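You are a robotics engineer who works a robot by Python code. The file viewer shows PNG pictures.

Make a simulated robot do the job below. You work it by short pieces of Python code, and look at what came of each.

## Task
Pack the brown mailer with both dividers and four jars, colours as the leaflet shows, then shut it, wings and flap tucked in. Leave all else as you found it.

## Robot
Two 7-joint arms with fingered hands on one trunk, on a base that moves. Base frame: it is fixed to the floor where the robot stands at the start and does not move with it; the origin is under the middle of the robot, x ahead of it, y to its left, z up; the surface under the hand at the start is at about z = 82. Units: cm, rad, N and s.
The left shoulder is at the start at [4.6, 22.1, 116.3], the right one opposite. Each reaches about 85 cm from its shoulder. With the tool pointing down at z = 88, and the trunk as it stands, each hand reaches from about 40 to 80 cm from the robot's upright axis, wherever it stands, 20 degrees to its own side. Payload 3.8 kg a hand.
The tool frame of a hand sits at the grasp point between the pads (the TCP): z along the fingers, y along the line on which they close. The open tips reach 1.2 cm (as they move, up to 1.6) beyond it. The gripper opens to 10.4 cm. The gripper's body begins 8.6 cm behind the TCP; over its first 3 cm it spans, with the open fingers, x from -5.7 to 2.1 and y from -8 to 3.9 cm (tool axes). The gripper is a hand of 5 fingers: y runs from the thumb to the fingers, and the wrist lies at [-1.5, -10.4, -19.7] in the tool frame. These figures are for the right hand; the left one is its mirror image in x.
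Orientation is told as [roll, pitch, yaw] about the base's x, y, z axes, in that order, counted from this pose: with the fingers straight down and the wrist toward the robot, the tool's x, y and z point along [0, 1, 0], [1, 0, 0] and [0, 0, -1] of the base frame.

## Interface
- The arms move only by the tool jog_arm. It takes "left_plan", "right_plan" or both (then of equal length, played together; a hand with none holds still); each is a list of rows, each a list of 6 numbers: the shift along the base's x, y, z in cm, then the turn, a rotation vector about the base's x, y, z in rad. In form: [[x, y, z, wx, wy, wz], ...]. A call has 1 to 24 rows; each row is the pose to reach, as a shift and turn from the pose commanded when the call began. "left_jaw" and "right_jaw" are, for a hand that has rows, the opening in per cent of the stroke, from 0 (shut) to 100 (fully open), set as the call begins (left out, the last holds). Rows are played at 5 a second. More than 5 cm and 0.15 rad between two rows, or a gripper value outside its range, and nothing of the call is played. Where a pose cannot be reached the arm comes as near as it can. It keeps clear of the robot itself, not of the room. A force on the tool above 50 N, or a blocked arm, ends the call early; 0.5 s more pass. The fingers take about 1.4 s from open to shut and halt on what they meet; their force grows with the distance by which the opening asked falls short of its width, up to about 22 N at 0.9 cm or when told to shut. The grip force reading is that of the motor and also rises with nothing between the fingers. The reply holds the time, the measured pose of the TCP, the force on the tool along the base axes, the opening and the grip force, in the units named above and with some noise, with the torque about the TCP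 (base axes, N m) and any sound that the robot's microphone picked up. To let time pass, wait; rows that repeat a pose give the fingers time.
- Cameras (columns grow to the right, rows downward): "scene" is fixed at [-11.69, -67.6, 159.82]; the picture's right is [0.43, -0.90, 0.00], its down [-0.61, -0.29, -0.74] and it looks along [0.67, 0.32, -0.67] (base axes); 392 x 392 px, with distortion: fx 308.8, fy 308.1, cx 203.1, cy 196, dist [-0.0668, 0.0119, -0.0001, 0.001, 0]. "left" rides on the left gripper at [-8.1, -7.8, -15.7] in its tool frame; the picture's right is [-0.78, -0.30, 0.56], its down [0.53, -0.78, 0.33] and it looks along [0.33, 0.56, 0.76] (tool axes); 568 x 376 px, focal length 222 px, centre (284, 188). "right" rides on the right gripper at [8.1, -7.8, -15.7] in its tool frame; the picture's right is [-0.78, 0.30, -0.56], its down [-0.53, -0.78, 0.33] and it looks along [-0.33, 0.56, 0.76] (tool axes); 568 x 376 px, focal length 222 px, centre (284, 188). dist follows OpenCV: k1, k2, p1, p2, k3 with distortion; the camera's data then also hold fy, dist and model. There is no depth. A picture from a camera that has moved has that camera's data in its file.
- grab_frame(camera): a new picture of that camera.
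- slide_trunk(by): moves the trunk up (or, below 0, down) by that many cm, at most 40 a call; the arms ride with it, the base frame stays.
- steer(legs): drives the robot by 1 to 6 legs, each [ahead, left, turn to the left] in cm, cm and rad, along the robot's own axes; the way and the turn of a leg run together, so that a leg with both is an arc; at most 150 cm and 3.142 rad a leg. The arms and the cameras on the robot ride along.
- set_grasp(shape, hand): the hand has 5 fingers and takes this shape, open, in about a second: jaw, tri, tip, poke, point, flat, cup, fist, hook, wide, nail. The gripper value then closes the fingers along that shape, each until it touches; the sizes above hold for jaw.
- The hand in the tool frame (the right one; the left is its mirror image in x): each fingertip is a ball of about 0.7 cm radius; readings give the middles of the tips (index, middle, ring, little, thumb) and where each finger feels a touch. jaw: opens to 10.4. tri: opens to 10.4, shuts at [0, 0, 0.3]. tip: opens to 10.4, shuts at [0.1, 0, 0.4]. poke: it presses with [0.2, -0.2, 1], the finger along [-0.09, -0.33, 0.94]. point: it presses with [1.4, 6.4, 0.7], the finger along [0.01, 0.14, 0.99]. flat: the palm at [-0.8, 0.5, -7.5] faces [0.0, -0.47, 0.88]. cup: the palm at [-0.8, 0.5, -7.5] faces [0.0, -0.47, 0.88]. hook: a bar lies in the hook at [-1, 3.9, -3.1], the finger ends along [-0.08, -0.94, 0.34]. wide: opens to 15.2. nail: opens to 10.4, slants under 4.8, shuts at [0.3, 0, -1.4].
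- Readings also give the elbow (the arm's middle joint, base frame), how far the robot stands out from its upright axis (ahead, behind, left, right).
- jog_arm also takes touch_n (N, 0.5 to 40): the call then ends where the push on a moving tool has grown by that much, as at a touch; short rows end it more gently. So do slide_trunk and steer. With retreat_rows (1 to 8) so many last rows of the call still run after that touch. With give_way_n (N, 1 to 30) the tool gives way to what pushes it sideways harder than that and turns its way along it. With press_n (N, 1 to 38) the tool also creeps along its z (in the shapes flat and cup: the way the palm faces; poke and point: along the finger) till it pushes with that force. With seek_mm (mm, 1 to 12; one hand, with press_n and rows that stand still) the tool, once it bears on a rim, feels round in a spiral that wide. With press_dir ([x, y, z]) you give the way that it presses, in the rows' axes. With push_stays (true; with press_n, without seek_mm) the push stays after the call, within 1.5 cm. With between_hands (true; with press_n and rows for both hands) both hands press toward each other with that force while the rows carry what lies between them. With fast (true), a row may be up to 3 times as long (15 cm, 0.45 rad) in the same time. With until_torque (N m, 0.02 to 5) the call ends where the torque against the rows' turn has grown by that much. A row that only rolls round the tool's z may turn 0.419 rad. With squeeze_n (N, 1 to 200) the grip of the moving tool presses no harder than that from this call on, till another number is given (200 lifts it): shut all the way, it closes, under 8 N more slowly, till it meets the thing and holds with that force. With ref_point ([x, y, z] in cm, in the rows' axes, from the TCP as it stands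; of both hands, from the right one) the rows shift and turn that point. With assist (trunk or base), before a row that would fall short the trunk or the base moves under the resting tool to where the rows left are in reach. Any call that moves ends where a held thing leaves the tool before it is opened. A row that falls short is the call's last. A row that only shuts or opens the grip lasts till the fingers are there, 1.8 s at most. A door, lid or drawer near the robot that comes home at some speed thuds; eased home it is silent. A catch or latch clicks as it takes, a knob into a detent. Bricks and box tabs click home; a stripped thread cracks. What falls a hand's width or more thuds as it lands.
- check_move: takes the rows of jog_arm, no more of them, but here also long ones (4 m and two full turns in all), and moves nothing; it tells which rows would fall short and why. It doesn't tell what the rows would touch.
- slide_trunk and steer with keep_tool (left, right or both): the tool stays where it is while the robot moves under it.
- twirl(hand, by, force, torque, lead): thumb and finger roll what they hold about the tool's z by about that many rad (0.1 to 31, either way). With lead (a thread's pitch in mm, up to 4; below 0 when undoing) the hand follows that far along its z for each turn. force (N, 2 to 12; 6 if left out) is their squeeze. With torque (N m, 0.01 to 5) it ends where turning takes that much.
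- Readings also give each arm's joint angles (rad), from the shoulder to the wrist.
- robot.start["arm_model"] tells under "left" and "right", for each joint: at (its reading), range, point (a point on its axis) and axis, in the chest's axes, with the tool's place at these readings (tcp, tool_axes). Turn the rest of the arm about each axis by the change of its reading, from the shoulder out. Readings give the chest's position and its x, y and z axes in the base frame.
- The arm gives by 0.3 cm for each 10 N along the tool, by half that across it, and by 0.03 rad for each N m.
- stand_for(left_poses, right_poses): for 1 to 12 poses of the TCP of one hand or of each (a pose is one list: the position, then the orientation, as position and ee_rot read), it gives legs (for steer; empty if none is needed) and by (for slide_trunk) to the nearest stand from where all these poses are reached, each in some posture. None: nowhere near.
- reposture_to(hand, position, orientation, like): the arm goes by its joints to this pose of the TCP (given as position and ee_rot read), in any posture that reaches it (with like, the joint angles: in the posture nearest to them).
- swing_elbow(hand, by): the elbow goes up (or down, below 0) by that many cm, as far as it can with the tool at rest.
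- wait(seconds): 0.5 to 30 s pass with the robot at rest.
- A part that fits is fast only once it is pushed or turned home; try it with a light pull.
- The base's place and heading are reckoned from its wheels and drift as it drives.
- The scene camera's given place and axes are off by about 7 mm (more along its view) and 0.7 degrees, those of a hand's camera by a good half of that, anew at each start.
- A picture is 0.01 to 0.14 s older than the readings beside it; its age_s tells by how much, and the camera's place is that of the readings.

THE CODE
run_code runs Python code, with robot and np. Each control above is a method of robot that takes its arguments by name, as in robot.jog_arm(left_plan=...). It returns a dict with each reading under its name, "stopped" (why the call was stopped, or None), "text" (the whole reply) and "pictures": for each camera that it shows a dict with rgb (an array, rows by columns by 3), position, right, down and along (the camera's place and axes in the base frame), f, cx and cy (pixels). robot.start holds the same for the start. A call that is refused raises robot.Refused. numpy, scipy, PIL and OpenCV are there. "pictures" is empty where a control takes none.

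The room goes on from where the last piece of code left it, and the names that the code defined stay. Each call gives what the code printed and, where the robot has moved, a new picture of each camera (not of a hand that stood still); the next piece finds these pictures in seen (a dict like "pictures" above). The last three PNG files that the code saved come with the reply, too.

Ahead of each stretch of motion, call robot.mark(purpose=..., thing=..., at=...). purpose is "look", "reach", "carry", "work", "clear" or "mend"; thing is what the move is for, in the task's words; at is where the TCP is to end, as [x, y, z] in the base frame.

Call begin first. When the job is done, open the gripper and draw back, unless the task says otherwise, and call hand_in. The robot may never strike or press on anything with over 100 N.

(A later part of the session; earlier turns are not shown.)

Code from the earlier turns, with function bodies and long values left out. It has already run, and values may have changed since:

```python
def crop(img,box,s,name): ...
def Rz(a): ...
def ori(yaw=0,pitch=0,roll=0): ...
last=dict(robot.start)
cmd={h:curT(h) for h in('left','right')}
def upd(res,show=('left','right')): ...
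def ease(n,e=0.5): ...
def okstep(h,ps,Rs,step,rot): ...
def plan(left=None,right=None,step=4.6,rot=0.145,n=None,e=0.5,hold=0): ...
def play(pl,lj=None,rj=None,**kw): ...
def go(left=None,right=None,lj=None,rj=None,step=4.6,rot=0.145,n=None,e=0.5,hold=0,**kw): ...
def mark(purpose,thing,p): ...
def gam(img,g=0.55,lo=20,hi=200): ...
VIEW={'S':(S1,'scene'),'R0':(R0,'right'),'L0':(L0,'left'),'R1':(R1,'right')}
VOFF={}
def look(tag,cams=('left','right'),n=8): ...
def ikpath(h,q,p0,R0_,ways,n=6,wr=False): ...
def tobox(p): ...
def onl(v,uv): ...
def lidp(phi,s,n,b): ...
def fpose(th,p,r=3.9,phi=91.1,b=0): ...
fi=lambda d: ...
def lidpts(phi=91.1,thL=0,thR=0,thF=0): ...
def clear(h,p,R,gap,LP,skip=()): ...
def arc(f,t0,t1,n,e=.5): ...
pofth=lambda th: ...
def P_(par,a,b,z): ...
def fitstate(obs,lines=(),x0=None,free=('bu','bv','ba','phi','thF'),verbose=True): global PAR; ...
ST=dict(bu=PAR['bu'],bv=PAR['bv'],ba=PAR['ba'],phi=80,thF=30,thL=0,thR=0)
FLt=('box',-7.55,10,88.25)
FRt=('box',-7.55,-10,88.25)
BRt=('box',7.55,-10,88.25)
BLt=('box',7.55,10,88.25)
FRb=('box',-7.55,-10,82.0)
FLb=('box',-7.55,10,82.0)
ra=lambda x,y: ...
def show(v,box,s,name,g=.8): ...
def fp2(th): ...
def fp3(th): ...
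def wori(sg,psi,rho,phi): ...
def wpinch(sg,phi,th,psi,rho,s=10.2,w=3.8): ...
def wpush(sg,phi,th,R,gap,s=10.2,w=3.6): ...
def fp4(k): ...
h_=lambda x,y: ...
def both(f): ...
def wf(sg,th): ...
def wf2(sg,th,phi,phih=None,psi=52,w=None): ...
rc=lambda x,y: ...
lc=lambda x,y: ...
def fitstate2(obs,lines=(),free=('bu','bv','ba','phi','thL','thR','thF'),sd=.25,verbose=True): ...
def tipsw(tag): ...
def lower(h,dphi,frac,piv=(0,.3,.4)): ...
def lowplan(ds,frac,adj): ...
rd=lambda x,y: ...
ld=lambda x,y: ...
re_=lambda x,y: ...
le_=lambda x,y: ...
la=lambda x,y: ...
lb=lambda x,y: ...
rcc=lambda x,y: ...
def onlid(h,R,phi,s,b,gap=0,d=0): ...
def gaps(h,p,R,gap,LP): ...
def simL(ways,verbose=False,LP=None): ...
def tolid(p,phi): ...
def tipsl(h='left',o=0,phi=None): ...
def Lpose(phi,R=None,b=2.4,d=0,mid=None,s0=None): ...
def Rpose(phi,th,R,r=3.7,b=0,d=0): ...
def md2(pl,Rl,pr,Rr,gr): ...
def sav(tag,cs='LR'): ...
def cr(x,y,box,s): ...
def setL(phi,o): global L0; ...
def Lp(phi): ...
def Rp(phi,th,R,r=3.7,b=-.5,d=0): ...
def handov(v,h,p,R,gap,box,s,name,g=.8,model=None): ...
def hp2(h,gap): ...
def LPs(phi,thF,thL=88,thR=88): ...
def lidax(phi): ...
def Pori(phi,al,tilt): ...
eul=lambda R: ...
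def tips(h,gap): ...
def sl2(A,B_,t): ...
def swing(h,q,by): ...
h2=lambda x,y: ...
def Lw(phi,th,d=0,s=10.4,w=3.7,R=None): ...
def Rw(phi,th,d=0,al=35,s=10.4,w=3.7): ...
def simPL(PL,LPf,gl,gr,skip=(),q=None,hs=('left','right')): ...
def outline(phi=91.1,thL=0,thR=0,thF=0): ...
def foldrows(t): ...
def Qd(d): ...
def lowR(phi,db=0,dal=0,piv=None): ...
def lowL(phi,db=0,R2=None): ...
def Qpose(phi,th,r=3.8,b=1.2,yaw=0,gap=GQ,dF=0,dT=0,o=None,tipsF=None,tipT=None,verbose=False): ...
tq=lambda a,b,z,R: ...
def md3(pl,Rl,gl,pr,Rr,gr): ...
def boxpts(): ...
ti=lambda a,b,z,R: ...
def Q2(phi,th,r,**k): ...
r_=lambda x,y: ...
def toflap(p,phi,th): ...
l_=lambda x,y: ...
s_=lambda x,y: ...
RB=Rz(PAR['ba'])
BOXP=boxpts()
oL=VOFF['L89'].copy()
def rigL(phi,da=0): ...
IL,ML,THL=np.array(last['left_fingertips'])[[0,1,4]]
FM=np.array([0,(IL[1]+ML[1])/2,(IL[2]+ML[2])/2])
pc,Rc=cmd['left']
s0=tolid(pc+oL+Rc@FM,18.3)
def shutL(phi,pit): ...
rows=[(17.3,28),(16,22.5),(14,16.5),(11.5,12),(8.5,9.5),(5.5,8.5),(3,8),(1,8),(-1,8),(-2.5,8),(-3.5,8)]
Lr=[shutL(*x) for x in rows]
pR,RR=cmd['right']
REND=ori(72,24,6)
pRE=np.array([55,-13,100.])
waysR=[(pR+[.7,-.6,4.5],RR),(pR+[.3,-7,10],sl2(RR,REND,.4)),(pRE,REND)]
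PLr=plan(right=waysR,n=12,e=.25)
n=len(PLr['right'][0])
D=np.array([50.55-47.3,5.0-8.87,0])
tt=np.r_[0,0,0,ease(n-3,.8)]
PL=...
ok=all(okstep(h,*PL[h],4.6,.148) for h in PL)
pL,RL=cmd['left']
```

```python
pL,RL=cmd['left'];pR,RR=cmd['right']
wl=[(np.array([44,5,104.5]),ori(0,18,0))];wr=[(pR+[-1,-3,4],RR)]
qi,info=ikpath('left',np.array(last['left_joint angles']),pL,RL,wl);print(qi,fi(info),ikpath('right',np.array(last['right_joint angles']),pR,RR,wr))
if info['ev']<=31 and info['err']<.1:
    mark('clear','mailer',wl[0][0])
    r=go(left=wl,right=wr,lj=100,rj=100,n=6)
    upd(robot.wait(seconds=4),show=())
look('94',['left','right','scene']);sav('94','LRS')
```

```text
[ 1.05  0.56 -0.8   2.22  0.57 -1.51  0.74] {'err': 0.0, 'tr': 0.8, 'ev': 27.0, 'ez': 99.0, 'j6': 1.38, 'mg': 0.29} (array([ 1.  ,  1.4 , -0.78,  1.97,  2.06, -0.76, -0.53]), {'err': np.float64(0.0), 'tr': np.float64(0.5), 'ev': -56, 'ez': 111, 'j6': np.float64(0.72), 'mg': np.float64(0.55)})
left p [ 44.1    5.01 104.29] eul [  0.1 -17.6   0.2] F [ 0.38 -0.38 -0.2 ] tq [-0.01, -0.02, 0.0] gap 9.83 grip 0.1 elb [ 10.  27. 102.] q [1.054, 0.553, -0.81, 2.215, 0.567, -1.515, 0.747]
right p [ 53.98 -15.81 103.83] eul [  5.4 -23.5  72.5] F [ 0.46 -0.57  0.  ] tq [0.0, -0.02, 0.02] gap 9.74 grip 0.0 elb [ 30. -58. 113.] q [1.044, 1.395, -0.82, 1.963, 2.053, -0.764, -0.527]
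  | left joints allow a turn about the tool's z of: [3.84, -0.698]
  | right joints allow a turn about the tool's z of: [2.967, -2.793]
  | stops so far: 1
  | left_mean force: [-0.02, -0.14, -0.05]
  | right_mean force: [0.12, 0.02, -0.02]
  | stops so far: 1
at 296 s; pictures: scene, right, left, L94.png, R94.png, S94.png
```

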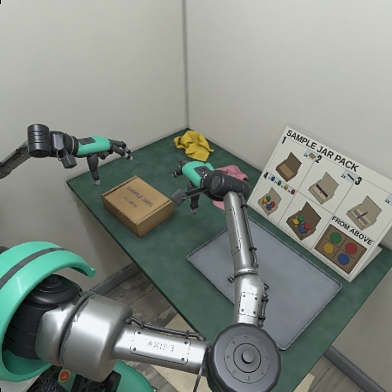

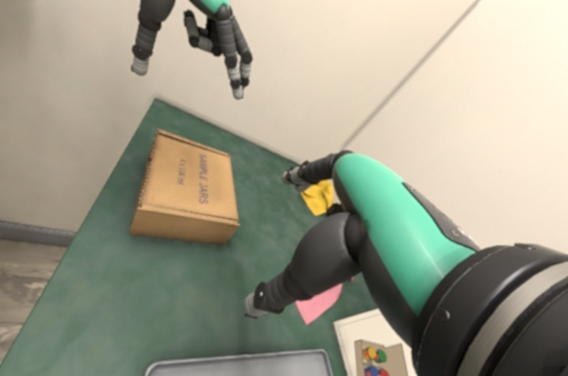

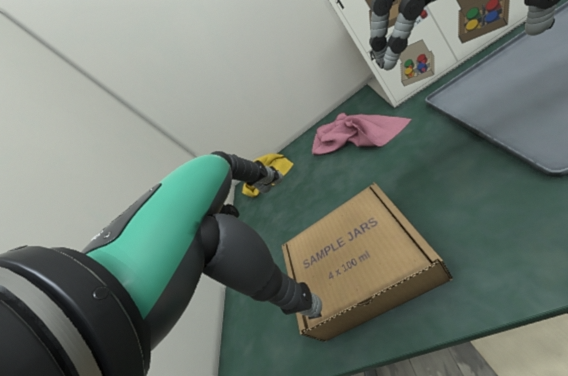

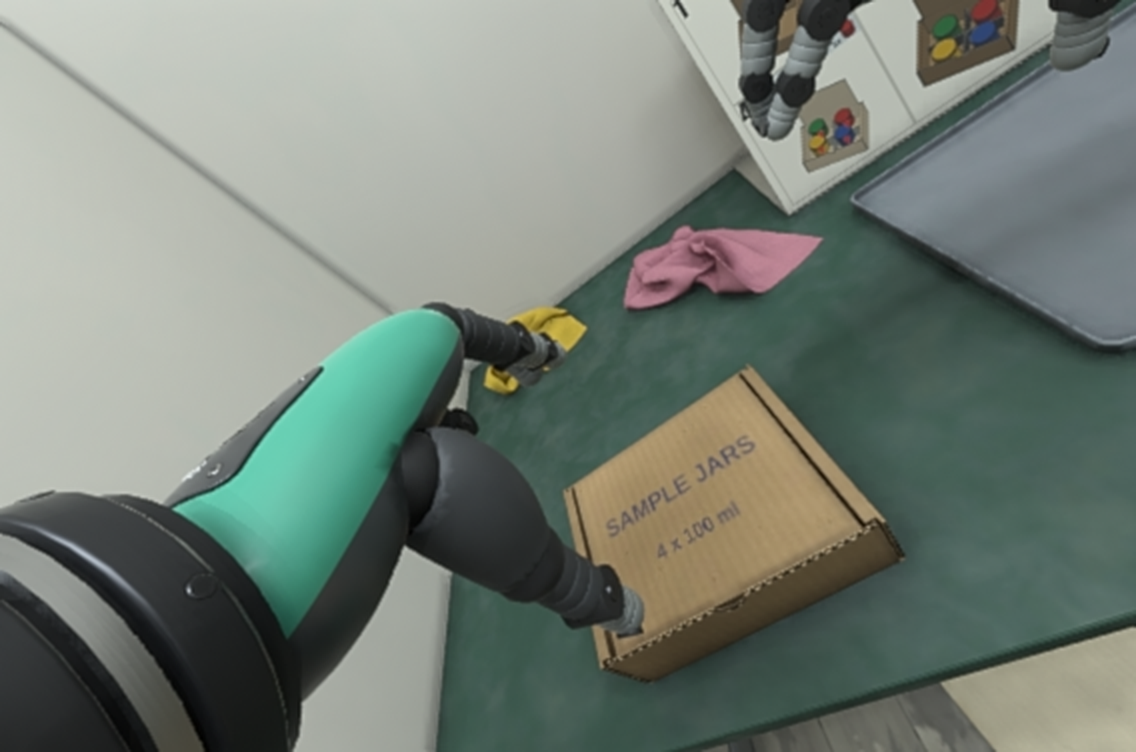

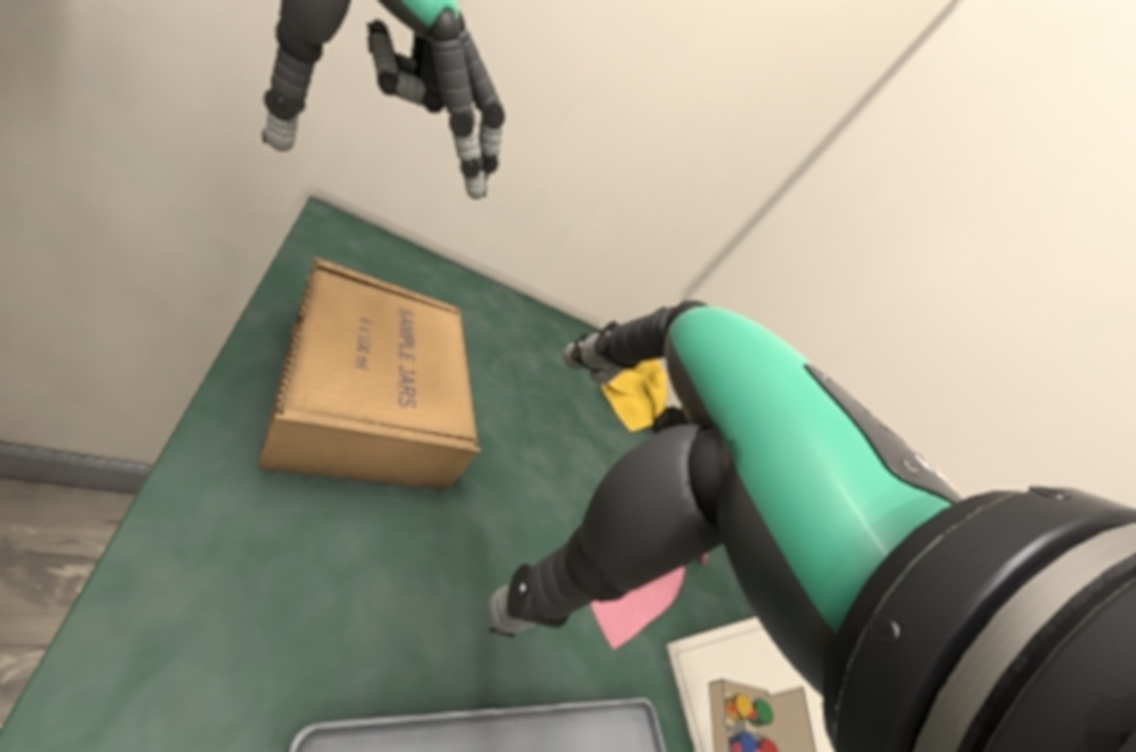

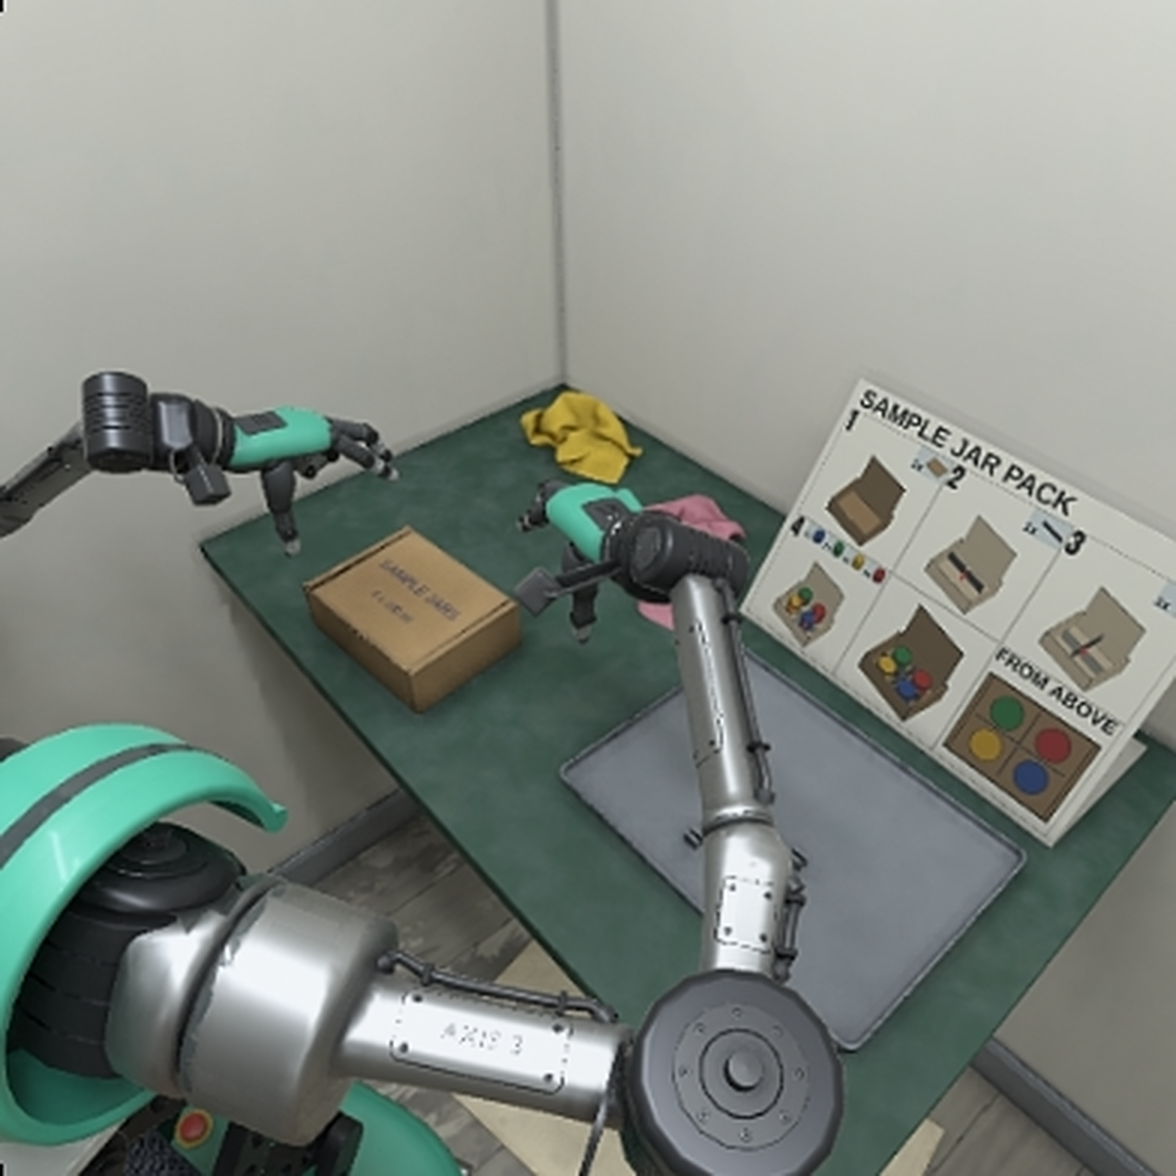

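```python
ST.update(bu=50,bv=5.5,ba=3,phi=0,thF=90)
obs=[('L94',BRt,h2(749,366)),('L94',BLt,h2(564,490)),('L94',FRt,h2(885,521)),('L94',FRb,h2(904,556)),('L94',FLt,h2(601,667)),('L94',FLb,h2(650,682)),
('R94',FLt,h2(316,259)),('R94',FRt,h2(276,415)),('R94',BRt,h2(480,450)),('R94',FRb,h2(261,467)),('R94',BLt,h2(460,308))]
fitstate2(obs,free=('bu','bv','ba'))
print('shift from start',np.hypot(ST['bu']-50.55,ST['bv']-5.0).round(1),'cm')
crop(gam(VIEW['L94'][0]['rgb'],.7),np.array([270,170,470,350]),5,'/tmp/a.png');
```

```text
{'bu': 49.99, 'bv': 6.3, 'ba': 4.92, 'phi': 0.0, 'thF': 90.0, 'thL': 88.0, 'thR': 87.58} {'L94': array([-0.1 ,  0.08,  0.29]), 'R94': array([ 0.1 , -0.08,  0.03])} [-0.2 -0.6 -0.1 -0.  -0.6 -0.1  0.7  0.4  0.5  0.1 -0.3  0.1  0.2 -0.5  0.9  0.3 -0.1 -0.2 -1.1  0.   0.1  0.4] sd [0.19 0.19 0.14]
shift from start 1.4 cm
at 296 s; pictures: a.png
```

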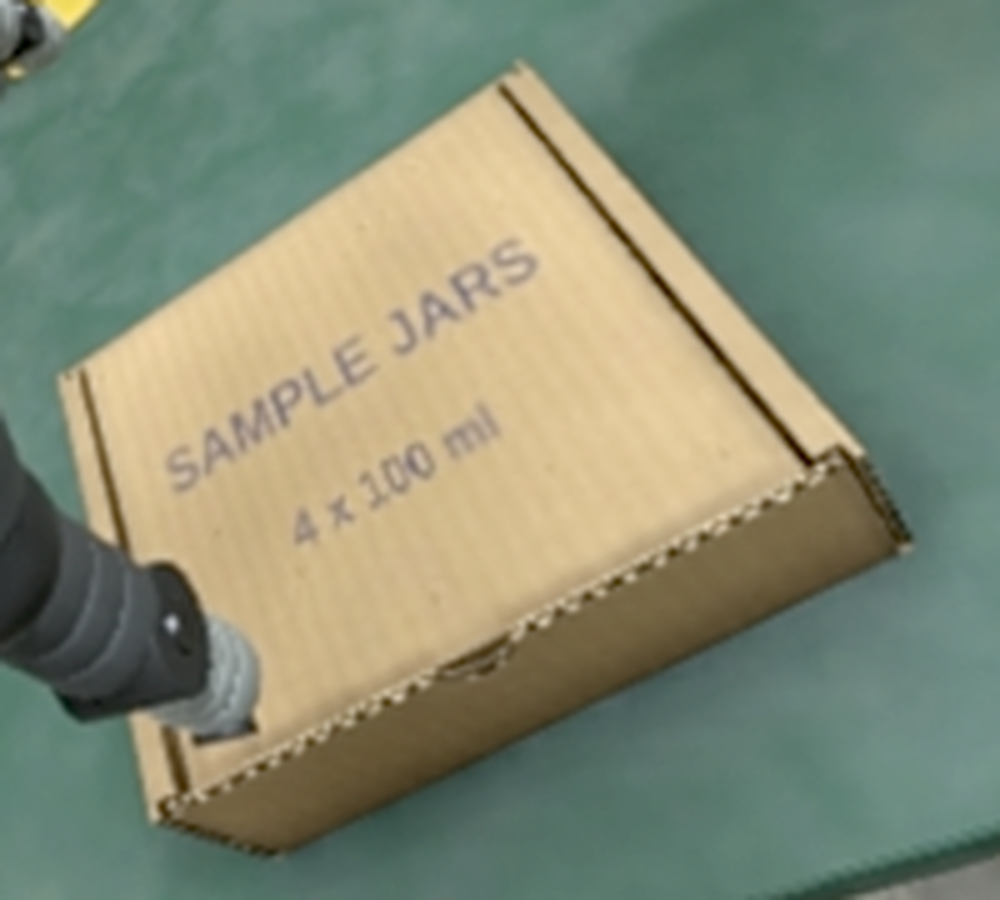

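Request:
hand_in()

```text
Handed in.
```

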